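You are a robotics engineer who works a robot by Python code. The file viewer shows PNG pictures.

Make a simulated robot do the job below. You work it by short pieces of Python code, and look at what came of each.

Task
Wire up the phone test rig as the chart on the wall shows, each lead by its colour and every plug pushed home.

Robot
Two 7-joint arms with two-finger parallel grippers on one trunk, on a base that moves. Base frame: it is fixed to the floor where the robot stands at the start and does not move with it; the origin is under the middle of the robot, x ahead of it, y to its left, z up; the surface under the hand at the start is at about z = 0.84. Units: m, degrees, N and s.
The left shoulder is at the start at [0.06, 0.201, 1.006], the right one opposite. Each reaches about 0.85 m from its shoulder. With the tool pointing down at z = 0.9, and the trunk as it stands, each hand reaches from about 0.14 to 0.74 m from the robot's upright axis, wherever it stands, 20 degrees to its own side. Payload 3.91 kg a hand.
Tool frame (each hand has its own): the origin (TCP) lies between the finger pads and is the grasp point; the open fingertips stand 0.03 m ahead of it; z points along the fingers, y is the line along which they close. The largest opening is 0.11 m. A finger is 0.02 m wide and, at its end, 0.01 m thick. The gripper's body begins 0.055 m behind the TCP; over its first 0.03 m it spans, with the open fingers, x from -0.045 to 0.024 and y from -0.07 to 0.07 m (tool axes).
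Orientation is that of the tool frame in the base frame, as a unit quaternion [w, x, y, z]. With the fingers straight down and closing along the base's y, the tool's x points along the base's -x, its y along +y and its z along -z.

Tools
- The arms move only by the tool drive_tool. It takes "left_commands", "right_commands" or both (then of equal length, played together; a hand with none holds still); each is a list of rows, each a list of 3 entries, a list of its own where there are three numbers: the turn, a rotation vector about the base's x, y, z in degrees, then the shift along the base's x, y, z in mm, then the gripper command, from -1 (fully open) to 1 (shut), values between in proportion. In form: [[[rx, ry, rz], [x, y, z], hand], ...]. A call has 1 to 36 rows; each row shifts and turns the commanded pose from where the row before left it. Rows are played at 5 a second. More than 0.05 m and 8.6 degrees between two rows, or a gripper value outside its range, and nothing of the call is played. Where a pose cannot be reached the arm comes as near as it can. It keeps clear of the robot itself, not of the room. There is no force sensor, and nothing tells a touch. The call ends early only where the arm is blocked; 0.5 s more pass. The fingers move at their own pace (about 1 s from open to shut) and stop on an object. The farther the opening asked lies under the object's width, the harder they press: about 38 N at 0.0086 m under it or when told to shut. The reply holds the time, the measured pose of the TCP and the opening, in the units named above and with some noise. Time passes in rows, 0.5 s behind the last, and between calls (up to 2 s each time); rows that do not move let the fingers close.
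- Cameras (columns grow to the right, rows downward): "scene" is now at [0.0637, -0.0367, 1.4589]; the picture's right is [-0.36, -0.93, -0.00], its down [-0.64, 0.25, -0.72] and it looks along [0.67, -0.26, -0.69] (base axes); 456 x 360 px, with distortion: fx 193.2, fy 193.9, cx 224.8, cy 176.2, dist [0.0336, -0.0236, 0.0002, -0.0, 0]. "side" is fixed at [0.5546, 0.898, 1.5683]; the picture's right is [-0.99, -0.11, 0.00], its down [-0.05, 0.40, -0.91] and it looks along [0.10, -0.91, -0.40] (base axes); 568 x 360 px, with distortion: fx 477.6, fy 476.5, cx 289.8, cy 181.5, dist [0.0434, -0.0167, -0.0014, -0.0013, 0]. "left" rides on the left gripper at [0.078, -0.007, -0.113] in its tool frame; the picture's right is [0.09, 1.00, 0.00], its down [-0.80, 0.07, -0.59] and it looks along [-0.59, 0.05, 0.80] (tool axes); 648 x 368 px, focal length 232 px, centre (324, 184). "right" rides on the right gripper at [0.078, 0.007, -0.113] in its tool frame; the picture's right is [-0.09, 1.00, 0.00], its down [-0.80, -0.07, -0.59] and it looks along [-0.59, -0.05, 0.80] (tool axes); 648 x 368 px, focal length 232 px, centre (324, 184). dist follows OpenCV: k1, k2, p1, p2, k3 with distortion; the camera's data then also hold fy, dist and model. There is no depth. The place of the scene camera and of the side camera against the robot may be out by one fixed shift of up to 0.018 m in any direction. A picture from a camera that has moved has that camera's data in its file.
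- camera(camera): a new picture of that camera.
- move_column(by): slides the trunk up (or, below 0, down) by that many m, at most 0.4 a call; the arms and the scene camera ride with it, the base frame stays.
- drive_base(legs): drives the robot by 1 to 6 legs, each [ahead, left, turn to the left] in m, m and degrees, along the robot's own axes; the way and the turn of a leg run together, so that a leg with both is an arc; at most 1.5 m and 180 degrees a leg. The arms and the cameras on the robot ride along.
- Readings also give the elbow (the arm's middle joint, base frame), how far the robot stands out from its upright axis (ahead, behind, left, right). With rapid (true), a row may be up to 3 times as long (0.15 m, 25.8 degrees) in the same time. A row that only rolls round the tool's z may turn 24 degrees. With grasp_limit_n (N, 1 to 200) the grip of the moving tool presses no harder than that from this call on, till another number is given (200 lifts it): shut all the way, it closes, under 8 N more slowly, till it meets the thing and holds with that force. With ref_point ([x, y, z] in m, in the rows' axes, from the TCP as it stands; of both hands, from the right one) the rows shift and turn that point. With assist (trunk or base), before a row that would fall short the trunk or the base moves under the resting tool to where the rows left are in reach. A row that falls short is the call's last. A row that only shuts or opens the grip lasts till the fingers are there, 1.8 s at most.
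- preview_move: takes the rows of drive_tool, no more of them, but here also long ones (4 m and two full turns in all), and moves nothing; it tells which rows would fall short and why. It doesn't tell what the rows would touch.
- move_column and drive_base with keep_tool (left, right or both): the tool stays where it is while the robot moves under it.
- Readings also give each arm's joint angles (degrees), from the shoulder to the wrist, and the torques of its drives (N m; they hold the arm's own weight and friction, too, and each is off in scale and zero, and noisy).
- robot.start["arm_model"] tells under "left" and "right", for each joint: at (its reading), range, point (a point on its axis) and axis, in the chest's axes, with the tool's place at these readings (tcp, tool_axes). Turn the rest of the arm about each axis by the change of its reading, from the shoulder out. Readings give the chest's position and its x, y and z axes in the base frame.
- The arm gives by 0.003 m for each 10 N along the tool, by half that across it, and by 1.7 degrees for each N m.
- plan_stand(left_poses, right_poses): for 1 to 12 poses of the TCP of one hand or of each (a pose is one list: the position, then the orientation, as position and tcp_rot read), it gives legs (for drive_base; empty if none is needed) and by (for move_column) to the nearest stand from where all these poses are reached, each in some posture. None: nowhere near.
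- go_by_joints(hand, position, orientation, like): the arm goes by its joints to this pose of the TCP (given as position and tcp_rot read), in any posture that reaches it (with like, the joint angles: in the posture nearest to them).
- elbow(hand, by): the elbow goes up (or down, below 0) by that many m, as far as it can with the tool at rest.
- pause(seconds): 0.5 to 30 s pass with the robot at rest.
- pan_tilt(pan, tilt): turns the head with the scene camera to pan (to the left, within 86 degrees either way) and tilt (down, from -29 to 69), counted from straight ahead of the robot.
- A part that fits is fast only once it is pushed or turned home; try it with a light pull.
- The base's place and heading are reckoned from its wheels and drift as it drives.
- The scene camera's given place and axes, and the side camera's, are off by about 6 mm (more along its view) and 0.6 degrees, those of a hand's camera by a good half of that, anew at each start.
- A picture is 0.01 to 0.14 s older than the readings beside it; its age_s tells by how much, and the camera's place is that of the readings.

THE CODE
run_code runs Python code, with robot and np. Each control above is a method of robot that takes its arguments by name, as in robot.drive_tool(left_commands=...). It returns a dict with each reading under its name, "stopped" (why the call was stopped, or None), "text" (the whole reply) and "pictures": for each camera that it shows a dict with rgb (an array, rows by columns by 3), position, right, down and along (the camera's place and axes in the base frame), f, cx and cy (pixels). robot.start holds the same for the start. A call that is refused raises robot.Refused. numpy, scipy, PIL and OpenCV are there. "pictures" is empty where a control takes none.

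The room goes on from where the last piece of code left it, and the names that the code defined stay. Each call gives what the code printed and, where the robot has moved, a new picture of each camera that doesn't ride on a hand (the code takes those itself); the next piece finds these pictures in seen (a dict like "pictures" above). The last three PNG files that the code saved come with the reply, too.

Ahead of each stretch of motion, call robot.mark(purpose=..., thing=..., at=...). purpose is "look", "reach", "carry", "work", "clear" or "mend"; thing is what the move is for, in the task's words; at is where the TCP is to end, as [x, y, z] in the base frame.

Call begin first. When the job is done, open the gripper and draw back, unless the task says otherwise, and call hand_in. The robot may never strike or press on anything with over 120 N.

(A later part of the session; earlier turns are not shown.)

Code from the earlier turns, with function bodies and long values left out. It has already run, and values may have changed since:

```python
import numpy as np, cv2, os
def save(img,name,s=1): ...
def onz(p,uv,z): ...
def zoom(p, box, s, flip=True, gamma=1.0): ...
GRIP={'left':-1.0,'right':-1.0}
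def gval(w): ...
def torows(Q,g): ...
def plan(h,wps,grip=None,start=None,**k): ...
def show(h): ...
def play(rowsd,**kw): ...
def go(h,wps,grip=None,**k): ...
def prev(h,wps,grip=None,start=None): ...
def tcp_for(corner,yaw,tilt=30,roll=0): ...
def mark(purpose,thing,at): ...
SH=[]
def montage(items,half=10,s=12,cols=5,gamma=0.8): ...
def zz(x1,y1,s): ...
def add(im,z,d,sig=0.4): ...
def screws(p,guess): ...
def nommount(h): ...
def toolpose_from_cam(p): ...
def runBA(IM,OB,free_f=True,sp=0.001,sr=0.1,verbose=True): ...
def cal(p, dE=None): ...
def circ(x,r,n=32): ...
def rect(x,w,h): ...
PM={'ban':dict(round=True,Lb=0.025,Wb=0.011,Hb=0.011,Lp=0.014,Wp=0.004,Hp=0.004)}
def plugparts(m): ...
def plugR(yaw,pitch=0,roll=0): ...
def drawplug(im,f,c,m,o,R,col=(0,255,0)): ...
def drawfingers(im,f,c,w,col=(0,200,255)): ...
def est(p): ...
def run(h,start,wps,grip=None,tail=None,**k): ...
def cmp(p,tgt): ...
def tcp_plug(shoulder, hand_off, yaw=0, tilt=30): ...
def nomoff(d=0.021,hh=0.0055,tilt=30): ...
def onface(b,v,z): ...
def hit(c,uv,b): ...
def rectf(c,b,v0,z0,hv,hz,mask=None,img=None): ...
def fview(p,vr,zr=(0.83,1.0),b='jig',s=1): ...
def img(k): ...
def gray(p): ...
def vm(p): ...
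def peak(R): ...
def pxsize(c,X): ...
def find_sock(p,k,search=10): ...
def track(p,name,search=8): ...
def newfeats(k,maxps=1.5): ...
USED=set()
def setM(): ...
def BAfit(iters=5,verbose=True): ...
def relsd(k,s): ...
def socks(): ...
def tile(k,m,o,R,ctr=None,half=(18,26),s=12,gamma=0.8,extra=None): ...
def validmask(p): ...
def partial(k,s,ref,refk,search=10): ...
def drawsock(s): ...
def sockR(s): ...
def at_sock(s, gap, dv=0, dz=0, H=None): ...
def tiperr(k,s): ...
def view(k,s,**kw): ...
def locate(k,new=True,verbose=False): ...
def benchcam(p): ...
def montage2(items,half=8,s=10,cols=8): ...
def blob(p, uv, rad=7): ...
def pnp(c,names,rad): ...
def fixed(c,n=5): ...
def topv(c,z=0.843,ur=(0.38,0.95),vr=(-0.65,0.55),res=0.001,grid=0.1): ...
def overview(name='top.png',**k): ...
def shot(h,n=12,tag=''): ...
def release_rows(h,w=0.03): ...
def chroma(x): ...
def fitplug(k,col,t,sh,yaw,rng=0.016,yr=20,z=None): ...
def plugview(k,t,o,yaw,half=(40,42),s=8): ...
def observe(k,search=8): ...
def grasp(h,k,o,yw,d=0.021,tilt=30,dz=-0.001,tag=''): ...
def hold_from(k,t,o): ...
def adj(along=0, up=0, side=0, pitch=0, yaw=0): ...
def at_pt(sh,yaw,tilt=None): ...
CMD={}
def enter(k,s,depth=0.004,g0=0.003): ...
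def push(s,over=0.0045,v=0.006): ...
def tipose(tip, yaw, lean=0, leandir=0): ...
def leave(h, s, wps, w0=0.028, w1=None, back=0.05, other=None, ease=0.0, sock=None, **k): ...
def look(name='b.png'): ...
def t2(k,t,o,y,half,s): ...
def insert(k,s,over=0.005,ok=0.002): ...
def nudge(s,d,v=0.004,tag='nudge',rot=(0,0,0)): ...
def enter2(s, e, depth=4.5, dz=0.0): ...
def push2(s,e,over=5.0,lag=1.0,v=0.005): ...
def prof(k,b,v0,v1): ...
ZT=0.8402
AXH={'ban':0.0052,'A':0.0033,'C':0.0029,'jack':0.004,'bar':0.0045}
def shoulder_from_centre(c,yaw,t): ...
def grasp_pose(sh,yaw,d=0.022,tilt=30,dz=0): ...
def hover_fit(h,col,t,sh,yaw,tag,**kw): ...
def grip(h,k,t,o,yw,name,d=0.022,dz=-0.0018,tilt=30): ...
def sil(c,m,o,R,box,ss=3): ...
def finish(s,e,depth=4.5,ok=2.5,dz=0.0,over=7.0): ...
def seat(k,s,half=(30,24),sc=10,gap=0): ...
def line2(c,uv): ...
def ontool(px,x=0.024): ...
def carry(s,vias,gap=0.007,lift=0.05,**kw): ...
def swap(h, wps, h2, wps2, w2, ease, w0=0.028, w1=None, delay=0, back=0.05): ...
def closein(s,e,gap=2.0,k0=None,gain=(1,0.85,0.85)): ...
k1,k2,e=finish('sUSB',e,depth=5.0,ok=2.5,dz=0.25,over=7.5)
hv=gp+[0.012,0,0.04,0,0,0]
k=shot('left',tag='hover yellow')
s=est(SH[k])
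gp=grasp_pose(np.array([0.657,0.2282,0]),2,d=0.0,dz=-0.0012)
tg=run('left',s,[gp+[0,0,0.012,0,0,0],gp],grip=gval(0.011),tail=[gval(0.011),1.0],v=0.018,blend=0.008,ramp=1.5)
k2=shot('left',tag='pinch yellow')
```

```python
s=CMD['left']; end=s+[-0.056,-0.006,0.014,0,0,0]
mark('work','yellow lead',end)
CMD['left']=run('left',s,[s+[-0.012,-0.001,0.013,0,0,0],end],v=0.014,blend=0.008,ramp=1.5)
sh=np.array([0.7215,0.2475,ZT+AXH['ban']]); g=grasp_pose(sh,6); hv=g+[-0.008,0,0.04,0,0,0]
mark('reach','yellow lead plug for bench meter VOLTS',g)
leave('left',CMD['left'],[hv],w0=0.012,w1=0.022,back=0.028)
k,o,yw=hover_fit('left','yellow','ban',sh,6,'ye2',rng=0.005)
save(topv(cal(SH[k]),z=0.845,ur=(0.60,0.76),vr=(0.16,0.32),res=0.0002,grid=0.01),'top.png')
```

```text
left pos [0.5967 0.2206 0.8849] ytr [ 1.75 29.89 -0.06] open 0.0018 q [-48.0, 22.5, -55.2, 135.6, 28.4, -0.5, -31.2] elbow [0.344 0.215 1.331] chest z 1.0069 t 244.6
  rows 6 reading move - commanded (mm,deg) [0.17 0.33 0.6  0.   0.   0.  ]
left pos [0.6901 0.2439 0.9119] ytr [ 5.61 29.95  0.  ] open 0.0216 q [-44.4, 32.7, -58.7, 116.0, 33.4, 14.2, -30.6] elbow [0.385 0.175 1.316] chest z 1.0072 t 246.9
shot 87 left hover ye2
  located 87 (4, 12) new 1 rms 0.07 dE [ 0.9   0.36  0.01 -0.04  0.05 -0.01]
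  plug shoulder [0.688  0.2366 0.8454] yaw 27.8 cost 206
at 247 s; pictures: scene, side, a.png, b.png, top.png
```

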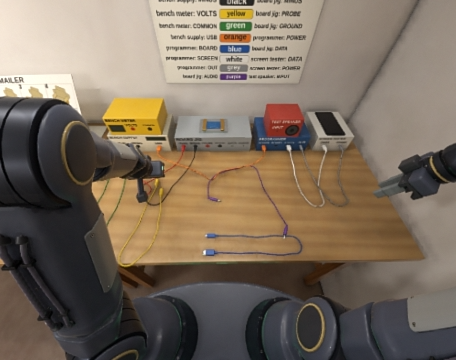

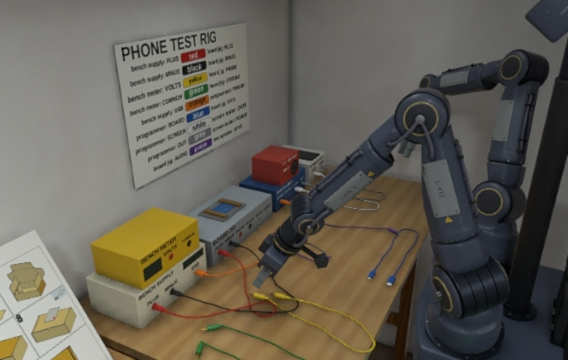

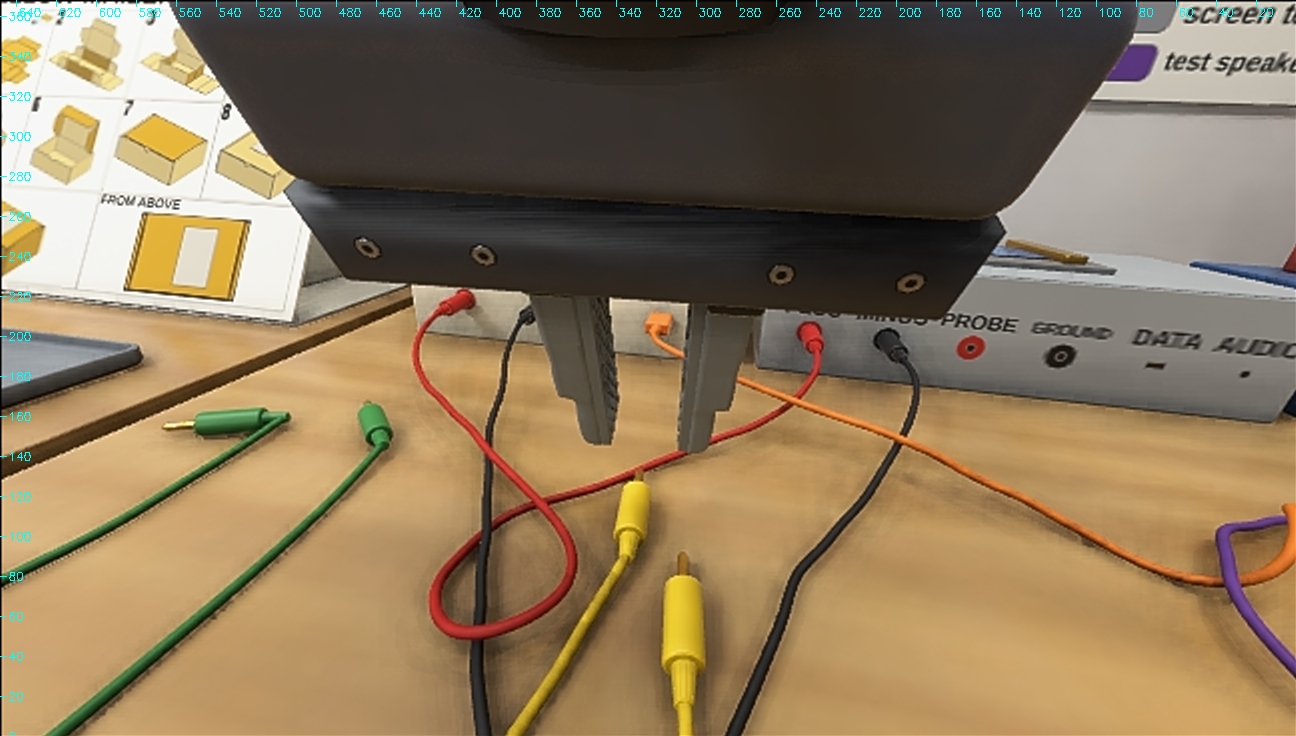

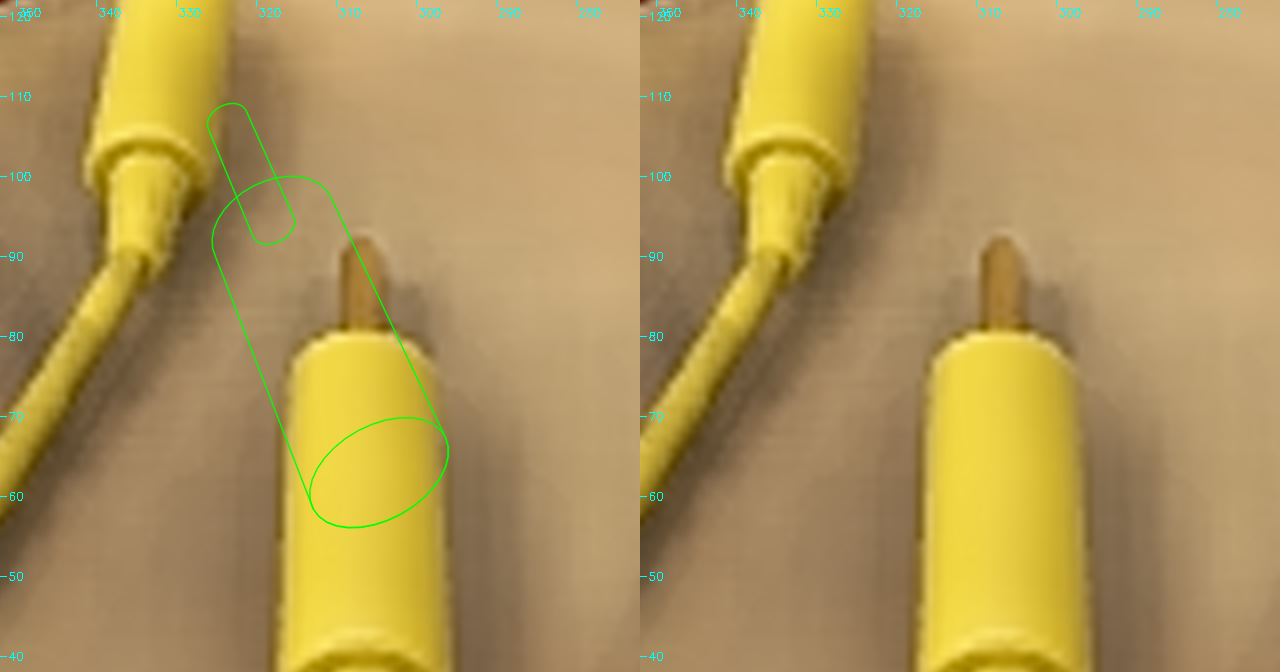

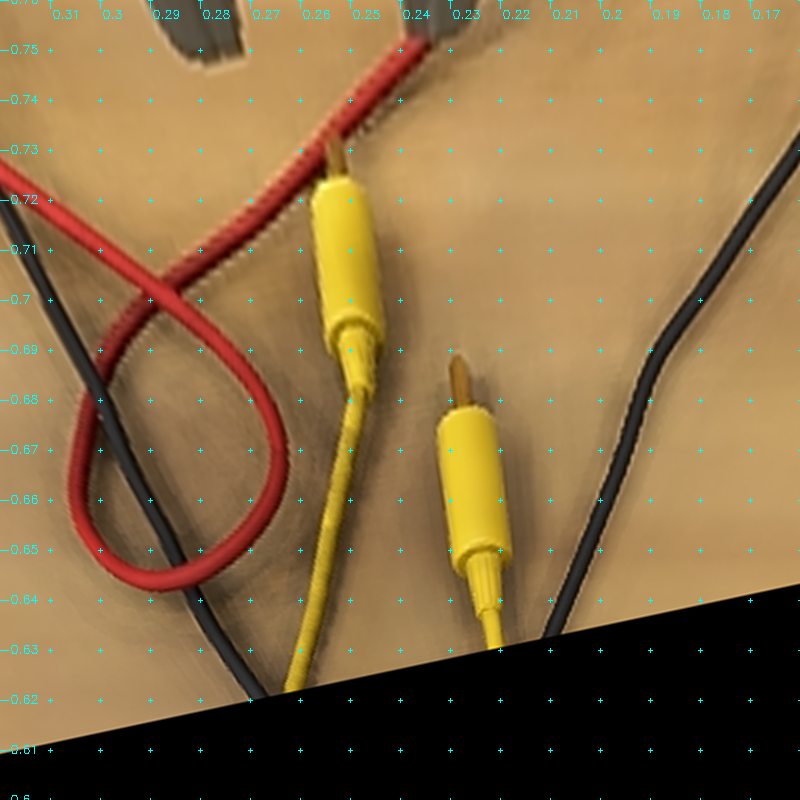

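```python
o1=np.array([0.6752,0.2275,ZT+AXH['ban']]); y1=7.5
o2=np.array([0.7190,0.2520,ZT+AXH['ban']]); y2=7.0
save(np.hstack([plugview(k,'ban',o1,y1,half=(24,42),s=10)[:,:480],plugview(k,'ban',o2,y2,half=(24,42),s=10)[:,:480]]),'b.png')
```

```text
at 247 s; pictures: b.png
```

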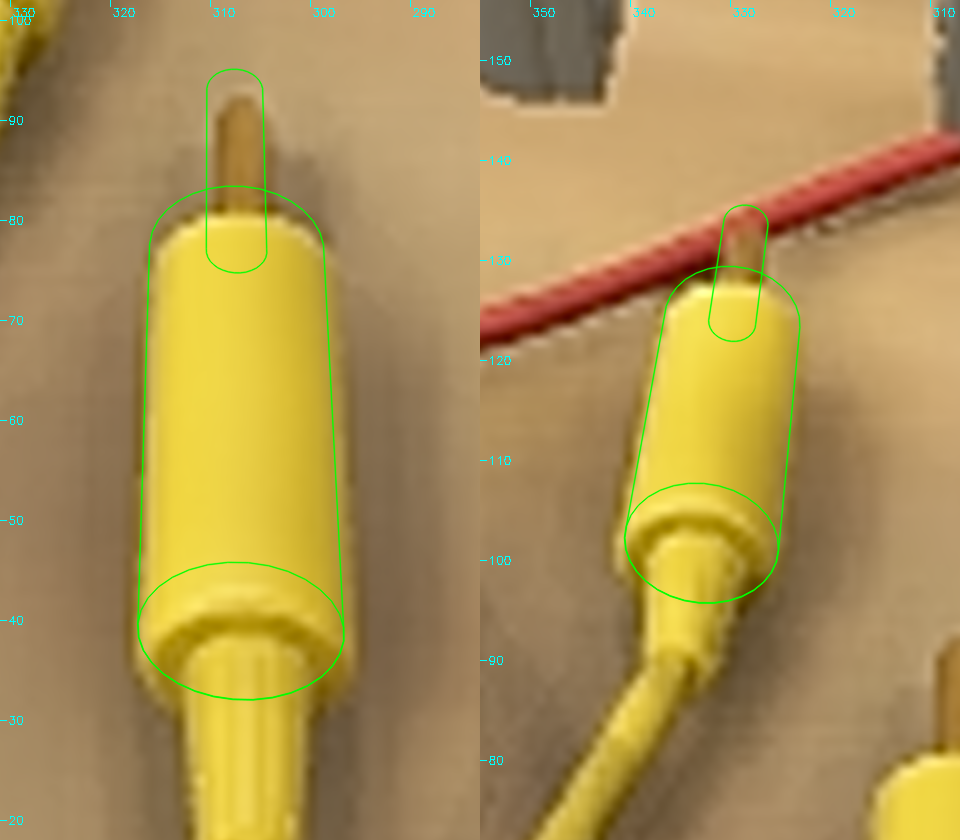

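```python
o1=o1+plugR(y1)@np.array([-0.002,-0.0003,0]); o2=o2+plugR(y2)@np.array([-0.0022,0,0])
mark('reach','yellow lead plug for board jig PROBE',grasp_pose(o1,y1))
GRIP['left']=gval(0.0195)
k2=grip('left',k,'ban',o1,y1,'yellow lead plug for board jig PROBE',d=0.021,dz=-0.0008)
save(zoom(SH[k2],(224,60,424,230),5)[0],'b.png')
```

```text
left pos [0.6413 0.2195 0.8727] ytr [ 7.52 30.12 -0.01] open 0.0106 q [-41.9, 31.2, -49.4, 127.4, 35.7, 0.0, -29.4] elbow [0.386 0.186 1.317] chest z 1.0072 t 249.5
  rows 8 reading move - commanded (mm,deg) [-4.36 -2.57  2.63  0.12 -0.02 -0.02]
  torque change [ 0.63  1.77  0.43  0.56 -0.11  0.32  0.04]
shot 88 left grasp yellow lead plug for board jig PROBE
  cam-tgt [-2.93 -1.53  2.52  0.17  0.15 -0.08]  read-tgt [-4.21 -3.82  2.67  0.02  0.12 -0.01]
  located 88 (3, 9) new 1 rms 0.08 dE [-0.89 -0.18 -0.14  0.1   0.   -0.09]
  true-tgt [-3.82 -1.71  2.38  0.08  0.16  0.02] corner above table mm 1.60 located True
  hold [24.92  0.2   3.6 ] tilt 30.16
at 250 s; pictures: scene, side, a.png, b.png
```

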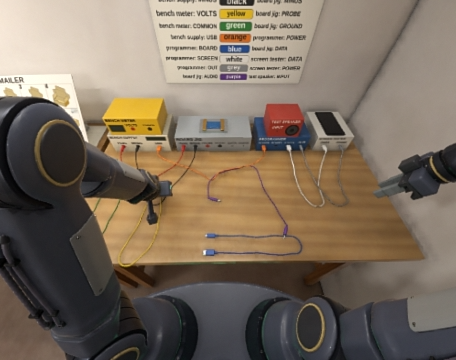

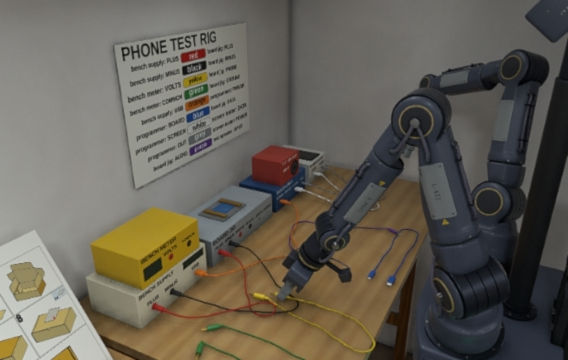

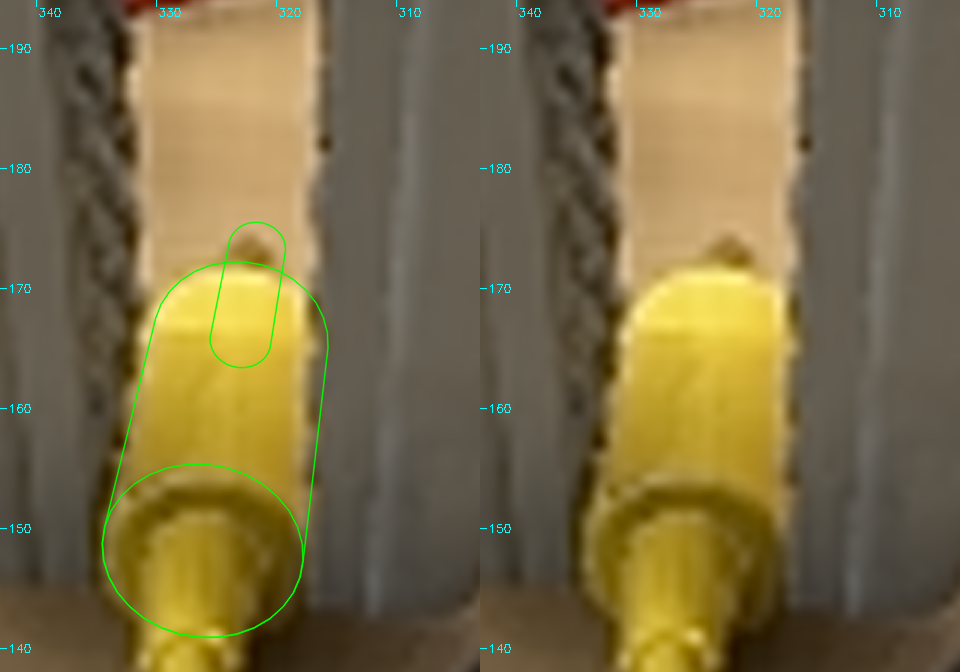

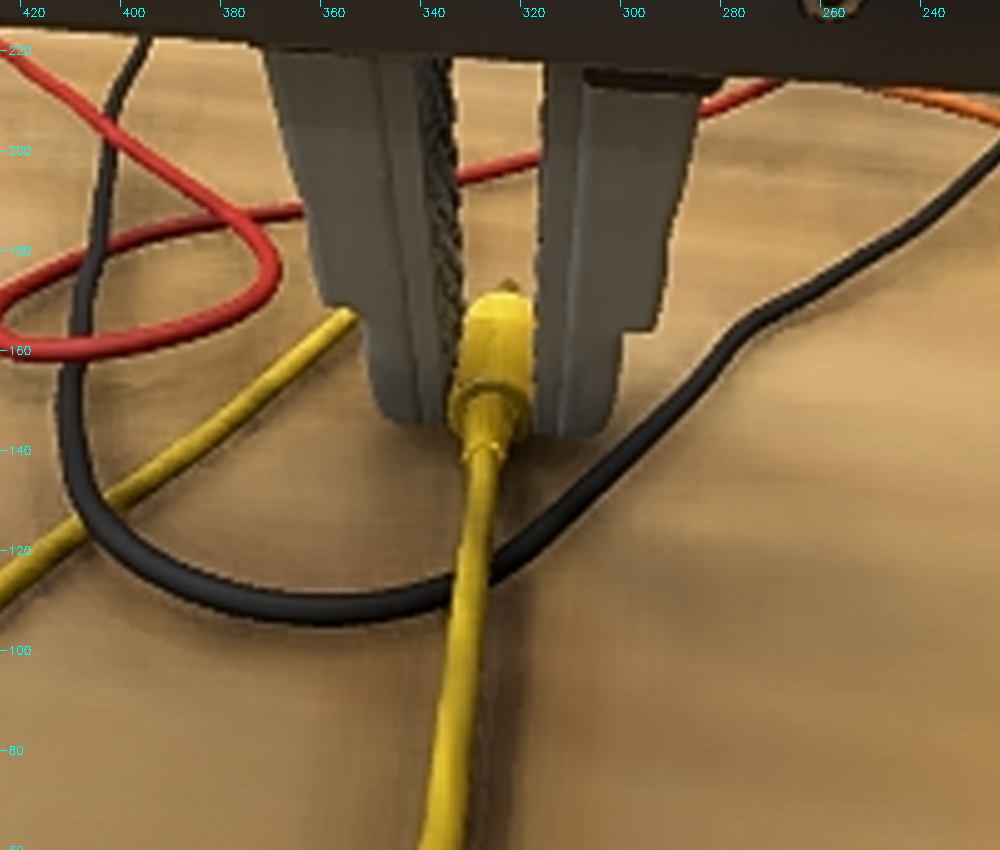

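```python
adj(along=-0.7,side=0.2)
k=carry('PROBE',[at_pt([0.76,0.11,0.91],-3)],gap=0.008,lift=0.05)
e=tiperr(k,'PROBE'); save(zoom(SH[k],(0,0,648,368),2)[0],'b.png')
k1,e=closein('PROBE',e); save(np.hstack([view(k,'PROBE')[:,:480],view(k1,'PROBE')]),'a.png')
```

```text
left pos [0.8267 0.0597 0.8962] ytr [ 1.05 30.26  0.08] open 0.0106 q [-49.7, 64.7, -58.2, 81.7, 41.3, 31.3, -10.0] elbow [0.451 0.025 1.221] chest z 1.0074 t 251.9
  rows 11 reading move - commanded (mm,deg) [ 3.97  0.43 -4.6   0.05 -0.01  0.09]
shot 89 left near PROBE
  located 89 (4, 32) new 1 rms 0.04 dE [ 0.07 -0.39  0.08 -0.06 -0.12 -0.04]
  true-tgt [-1.27 -1.25 -1.85  0.07  0.21  0.05]
  tip - socket (u,v,z) mm [-9.21 -1.15 -1.67] plug yaw/pitch/roll [0.06 0.21 0.05]
shot 90 left close PROBE
  located 90 (4, 31) new 0 rms 0.03 dE [ 0.17  0.43 -0.74  0.09 -0.02  0.03]
  tip - socket (u,v,z) mm [-1.65  0.02  0.98] plug yaw/pitch/roll [0.05 0.28 0.07]
at 253 s; pictures: scene, side, b.png, a.png
```

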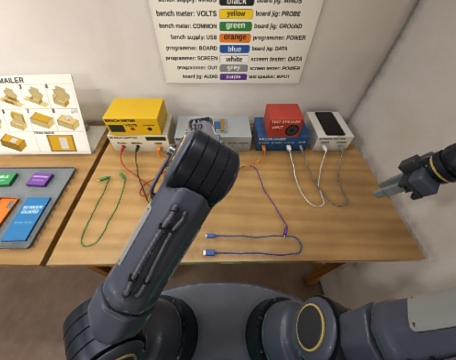

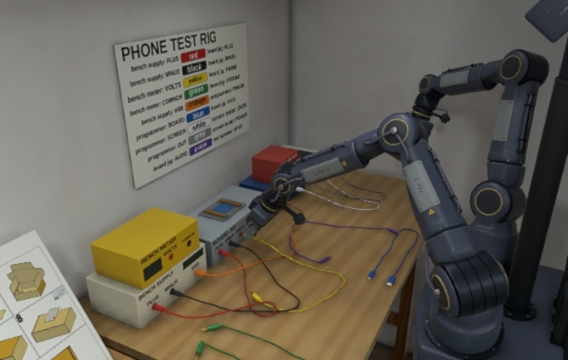

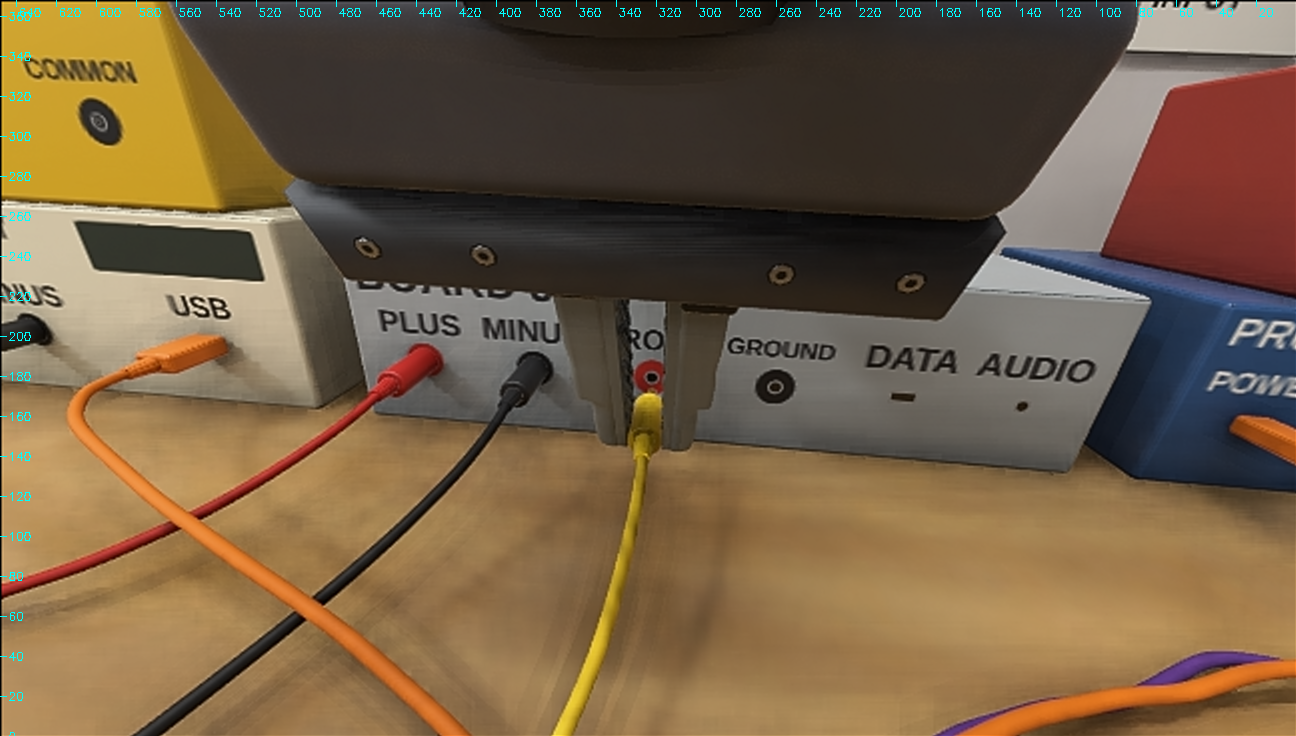

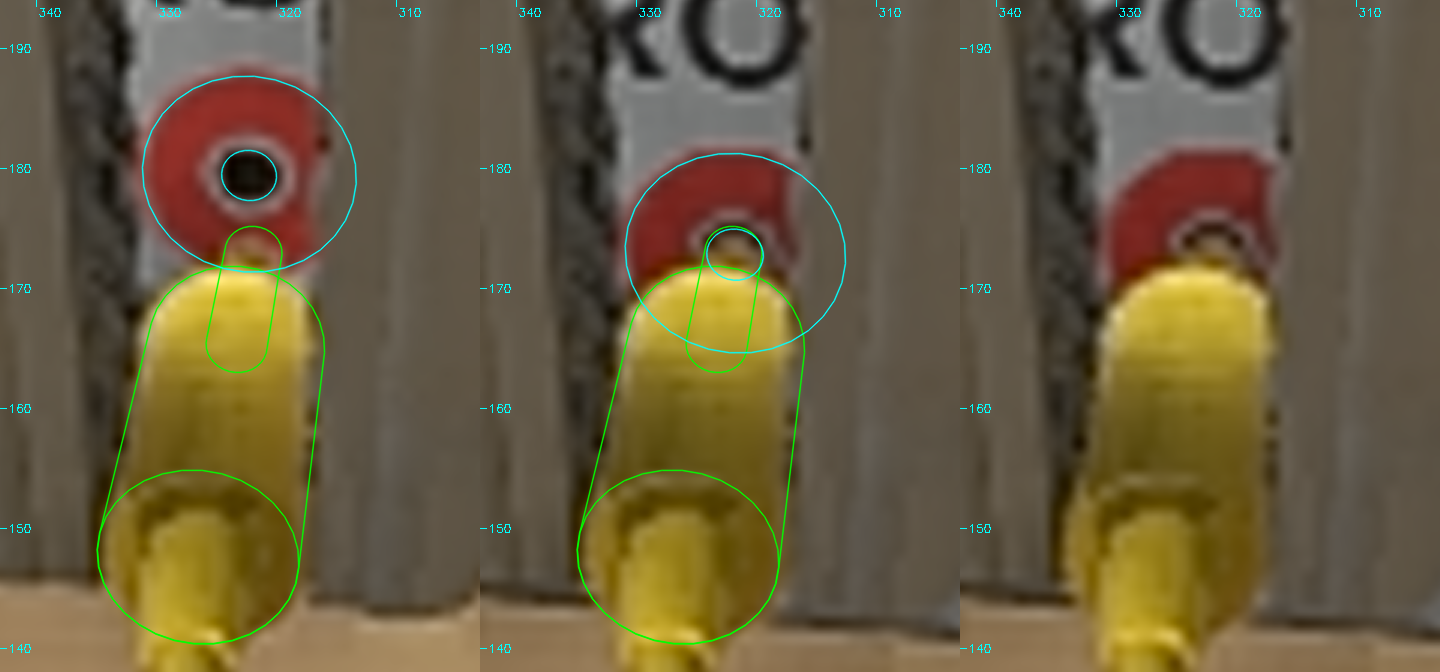

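```python
save(seat(k,'sUSB',half=(36,18),sc=14),'b.png')
k1,k2,e=finish('PROBE',e,depth=4.5,ok=2.3,dz=0.4,over=7.5); overview()
```

```text
shot 91 left enter PROBE
  located 91 (4, 30) new 0 rms 0.03 dE [ 0.45  0.    0.67  0.07 -0.07  0.04]
  dtorque [-0.99 -0.32 -0.66 -1.58  0.01 -0.23  0.04]
  tip - socket (u,v,z) mm [ 3.5  -0.13  0.39] plug yaw/pitch/roll [ 0.27 -0.26 -0.15]
shot 92 left home PROBE
  located 92 (3, 28) new 0 rms 0.03 dE [ 0.13 -0.91  0.33 -0.01 -0.08  0.1 ]
  dtorque [ 0.91 -0.31 -1.76 -5.3   0.49 -2.63  0.04]
  tip - socket (u,v,z) mm [14.3   0.12 -0.06] plug yaw/pitch/roll [ 0.2  -1.02  0.04]
  lag along 7.7
at 256 s; pictures: scene, side, b.png, a.png, top.png
```

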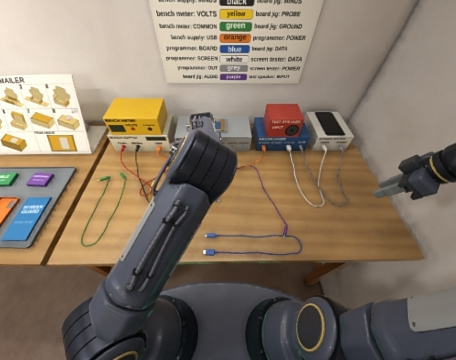

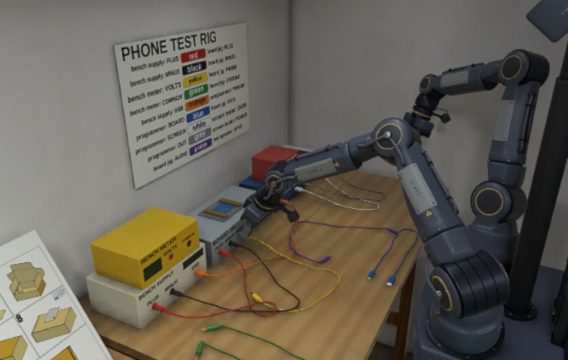

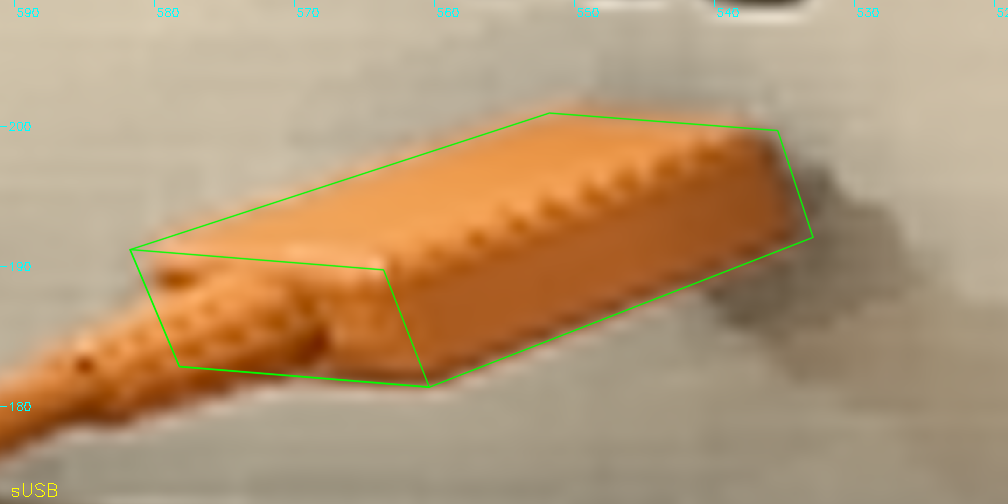

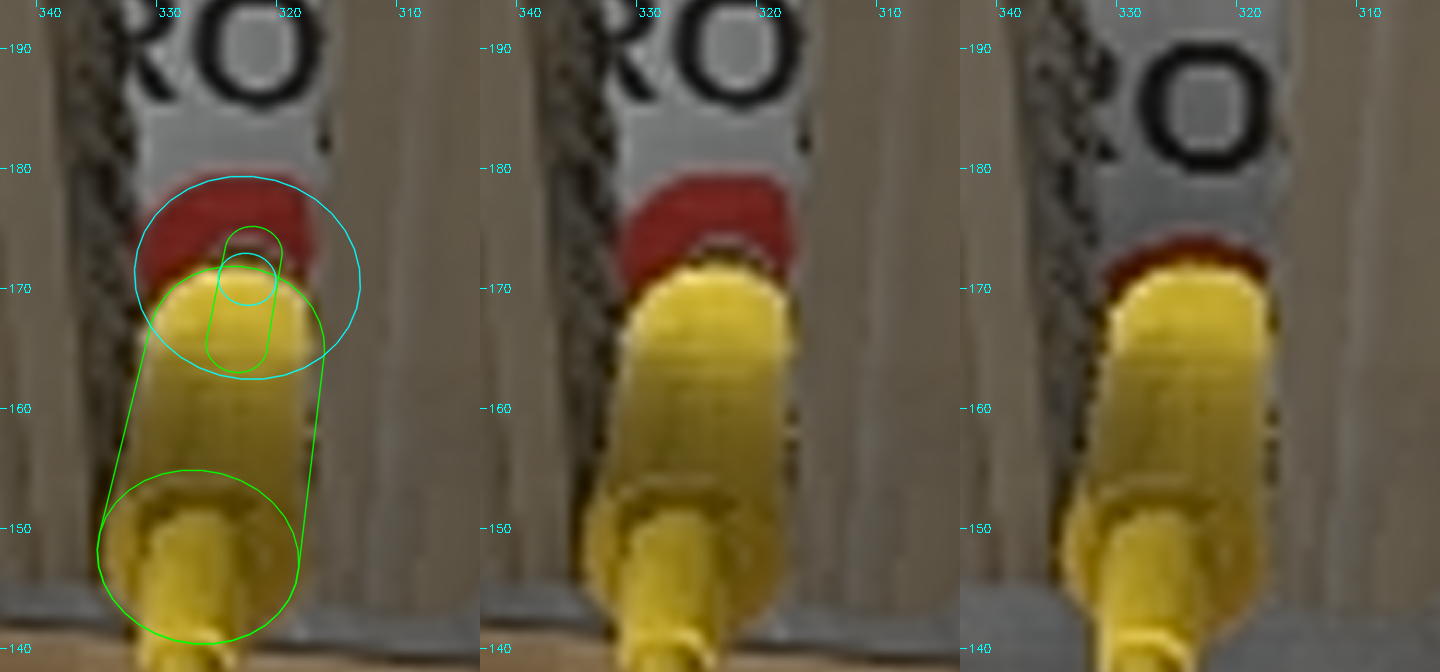

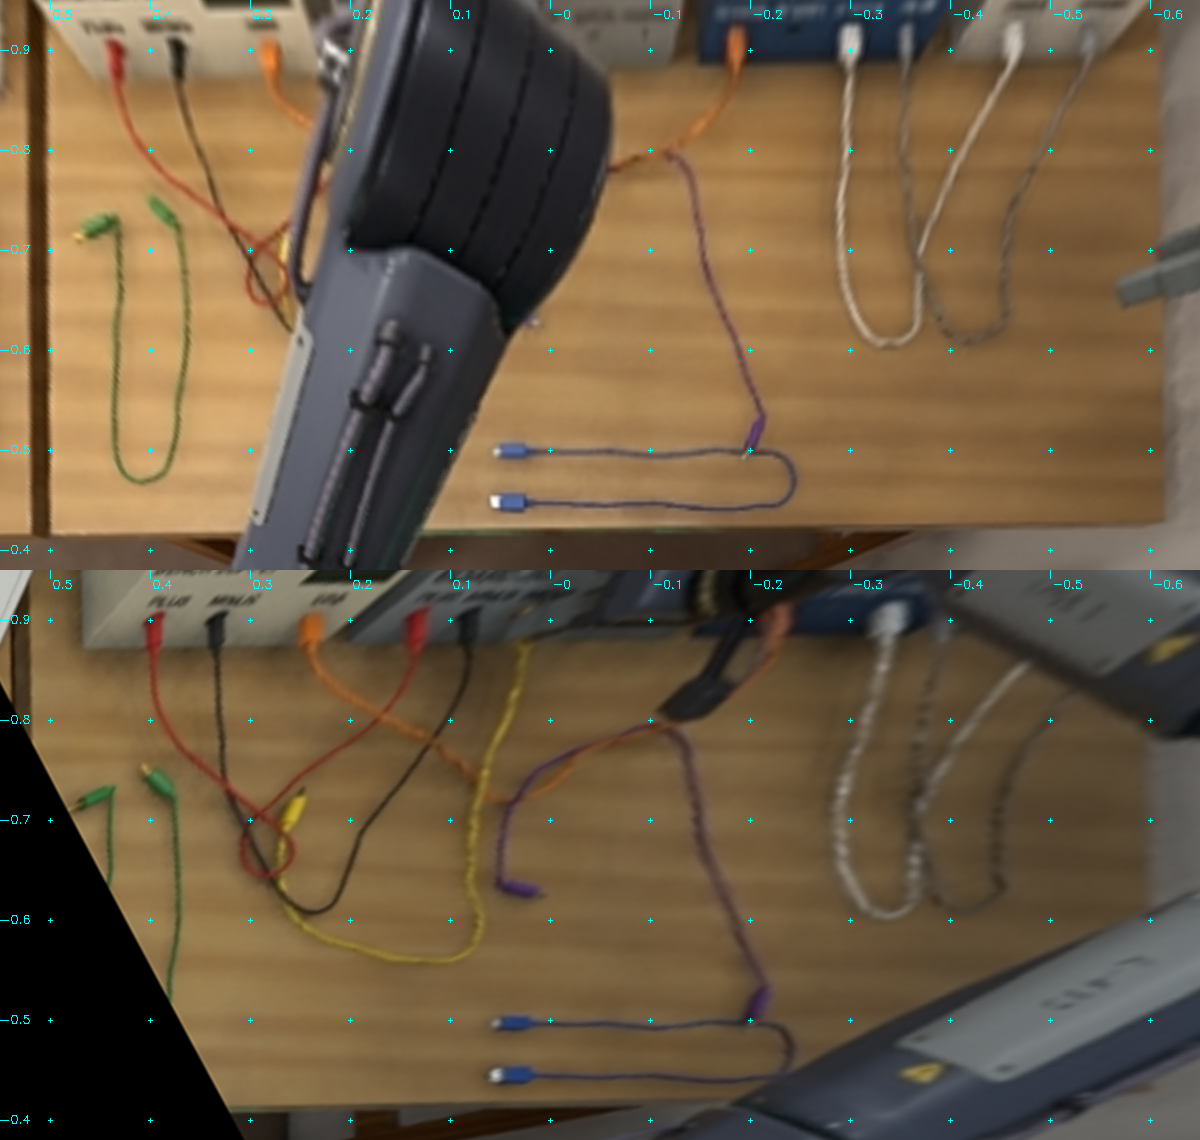

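```python
USED.add('PROBE')
sh=shoulder_from_centre((0.708,0.259),-25,'ban'); g=grasp_pose(sh,-25); hv=g+[0,0,0.045,0,0,0]
mark('reach','yellow lead plug for bench meter VOLTS',g)
leave('left',CMD['left'],[np.array([0.745,0.16,0.955,-12,30,0]),hv],w0=0.026,w1=0.020,ease=0.0085)
k,o,yw=hover_fit('left','yellow','ban',sh,-25,'ye2')
save(topv(cal(SH[k]),z=0.845,ur=(0.62,0.78),vr=(0.18,0.34),res=0.0002,grid=0.01),'top.png')
```

```text
left pos [0.6918 0.262  0.9175] ytr [-24.56  30.25  -0.08] open 0.0199 q [-21.8, 24.0, -42.2, 111.0, 39.0, 26.7, -74.1] elbow [0.383 0.256 1.312] chest z 1.0086 t 258.9
shot 93 left hover ye2
  located 93 (1, 14) new 5 rms 0.03 dE [-0.12  0.6  -0.08 -0.   -0.   -0.04]
  plug shoulder [0.7426 0.2306 0.8454] yaw -45.0 cost 0
at 259 s; pictures: scene, side, a.png, b.png, top.png
```

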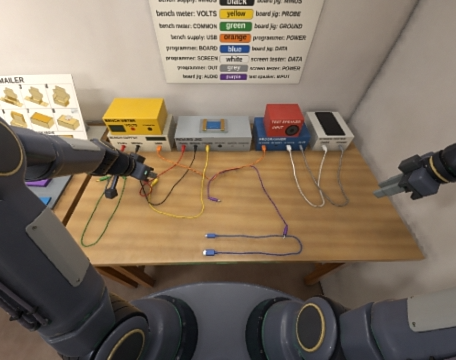

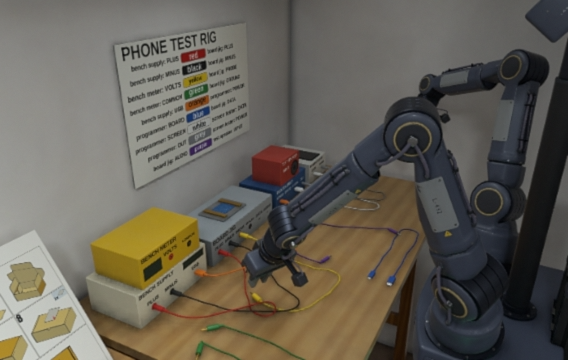

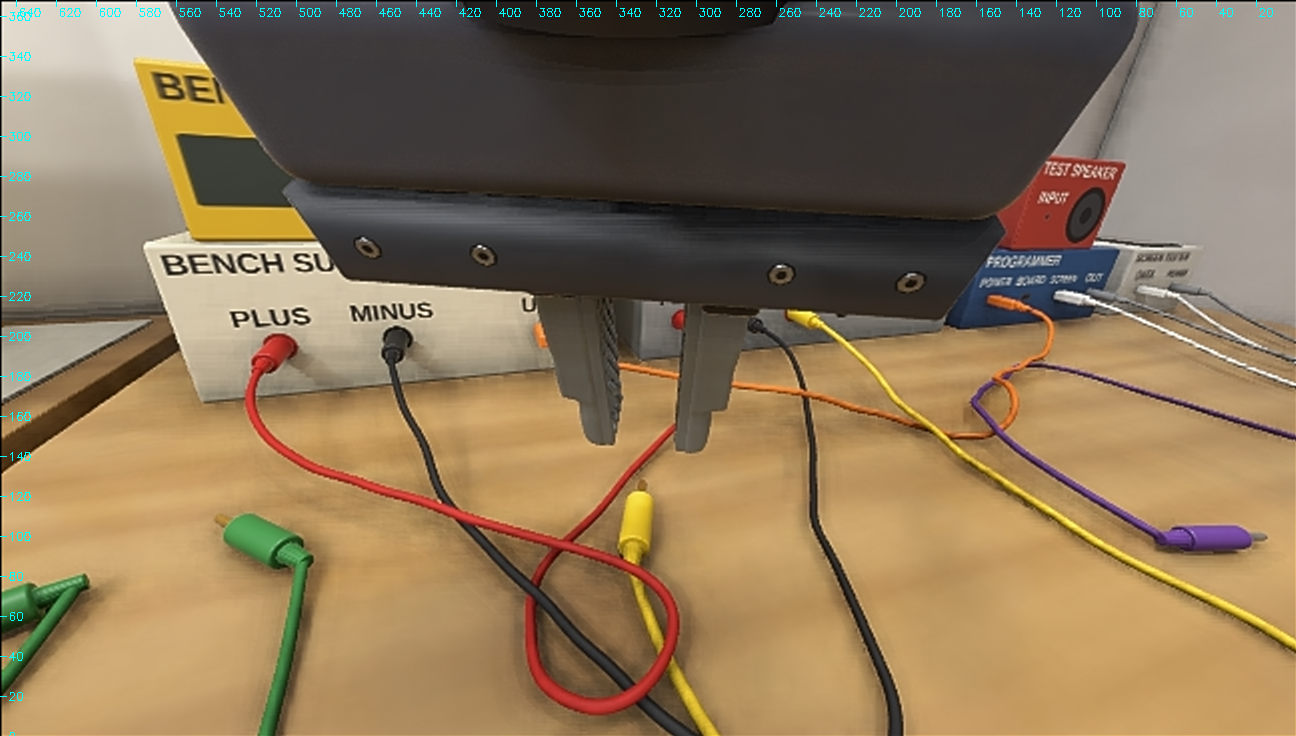

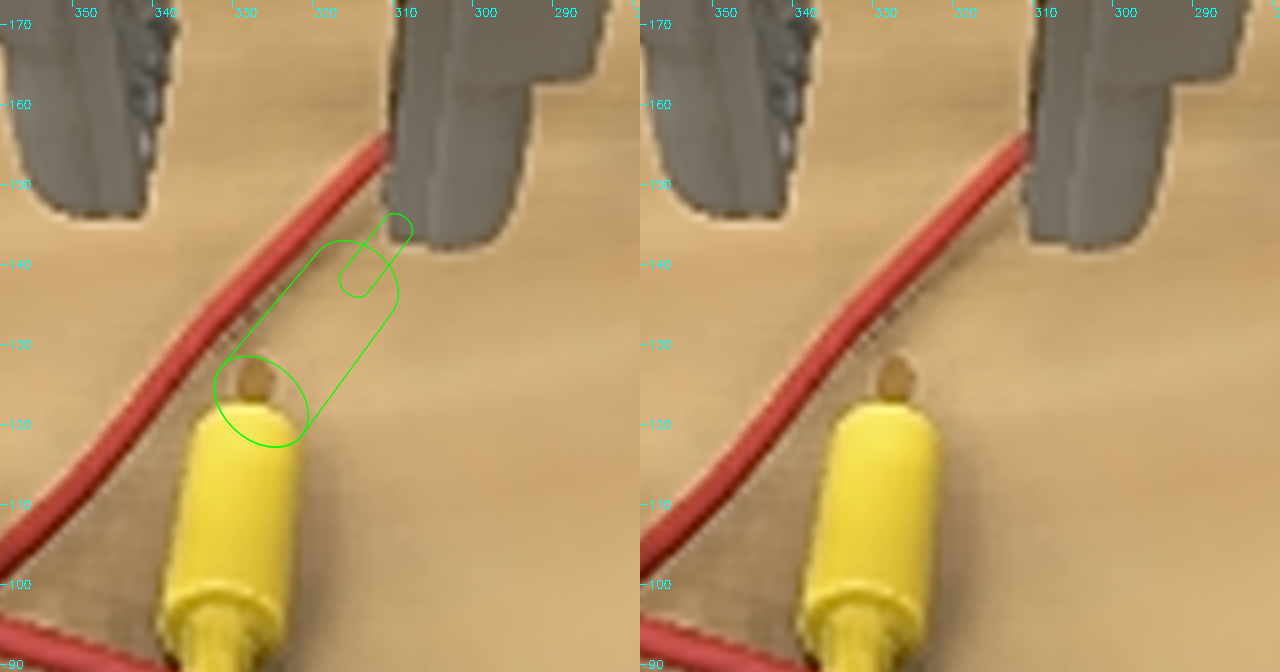

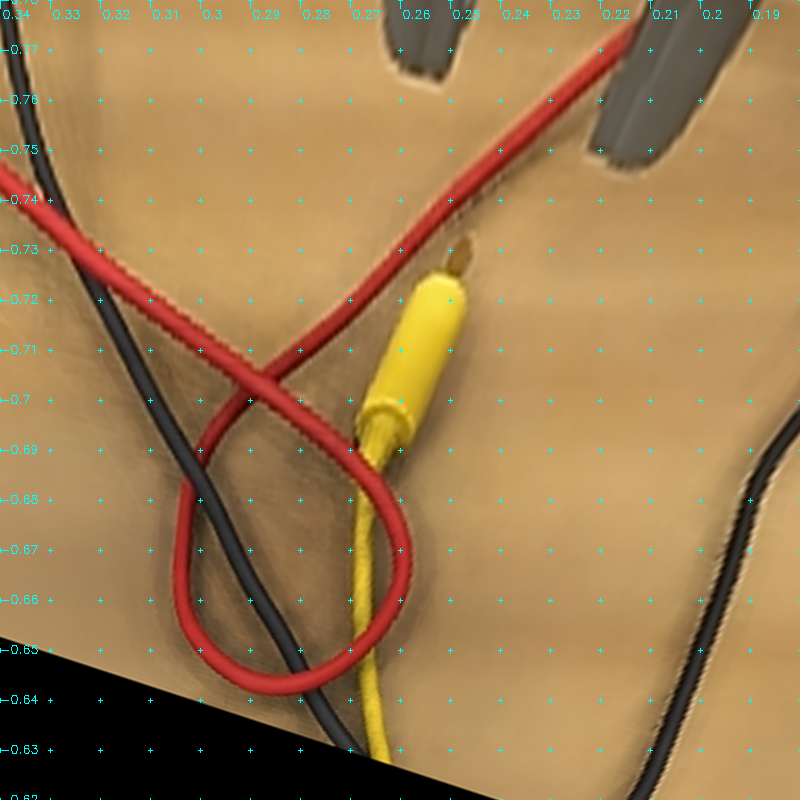

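```python
c=cal(SH[k]); m=PM['ban']
def fit2(k,t,front_top,rear_top,z=None):
    # front_top, rear_top: pixels of the top of the shoulder's and of the rear face's rim
    c=cal(SH[k]); m=PM[t]; z=ZT+AXH[t] if z is None else z
    a=onz(c,np.array(front_top,float),z+m['Hb']/2-0.0004); b=onz(c,np.array(rear_top,float),z+m['Hb']/2-0.0004); d=(a-b)[:2]; L=np.linalg.norm(d); yw=np.degrees(np.arctan2(d[1],d[0]))
    o=(a+b)/2+plugR(yw)[:,0]*m['Lb']/2; o[2]=z; print('  length %.1f'%(L*1000),np.round(o,4),'yaw %.1f'%yw); return o,yw
o,yw=fit2(k,'ban',(328.2,122.9),(331.3,100.7)); save(plugview(k,'ban',o,yw,half=(24,30),s=12),'b.png')
```

```text
length 26.0 [0.7183 0.2528 0.8454] yaw -23.7
at 259 s; pictures: b.png
```

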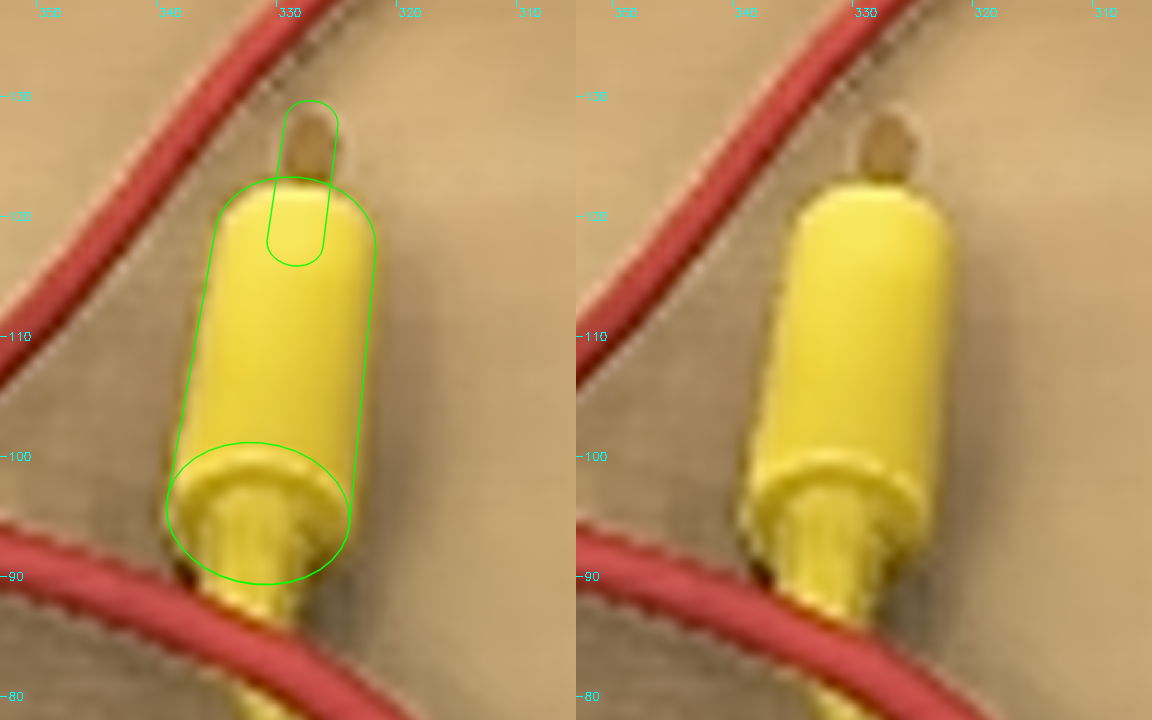

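```python
o=o-plugR(yw)[:,0]*0.0007; GRIP['left']=gval(0.0185)
k2=grip('left',k,'ban',o,yw,'yellow lead plug for bench meter VOLTS',d=0.0215,dz=-0.0008)
save(zoom(SH[k2],(224,60,424,230),5)[0],'b.png')
prev('left',[at_pt([0.745,0.262,0.872],-15),at_pt([0.785,0.315,0.945],-3),at_sock('VOLTS',0.038,dz=0.006),at_sock('VOLTS',0.008),at_sock('VOLTS',-0.022)],start=CMD['left']);
```

```text
left pos [0.6938 0.2658 0.8717] ytr [-24.1   30.24   0.06] open 0.0105 q [-9.8, 28.4, -31.3, 112.1, 48.1, 20.2, -85.2] elbow [0.413 0.273 1.295] chest z 1.0087 t 260.6
  rows 7 reading move - commanded (mm,deg) [ 1.25  2.12  1.22 -0.44  0.28  0.  ]
  torque change [ 1.5   1.54 -0.39  3.03 -0.29  0.23 -0.01]
shot 94 left grasp yellow lead plug for bench meter VOLTS
  cam-tgt [ 1.07  1.47  1.58 -0.42  0.22  0.02]  read-tgt [ 2.23  1.26  1.67 -0.45  0.24  0.06]
  located 94 (0, 8) new 0 rms 0.03 dE [ 0.21  1.06 -0.8  -0.01  0.02  0.04]
  true-tgt [ 1.28  2.53  0.78 -0.38  0.2   0.  ] corner above table mm 0.00 located True
  hold [21.25  0.2   5.2 ] tilt 30.2
every row is in reach
at 261 s; pictures: scene, side, a.png, b.png
```

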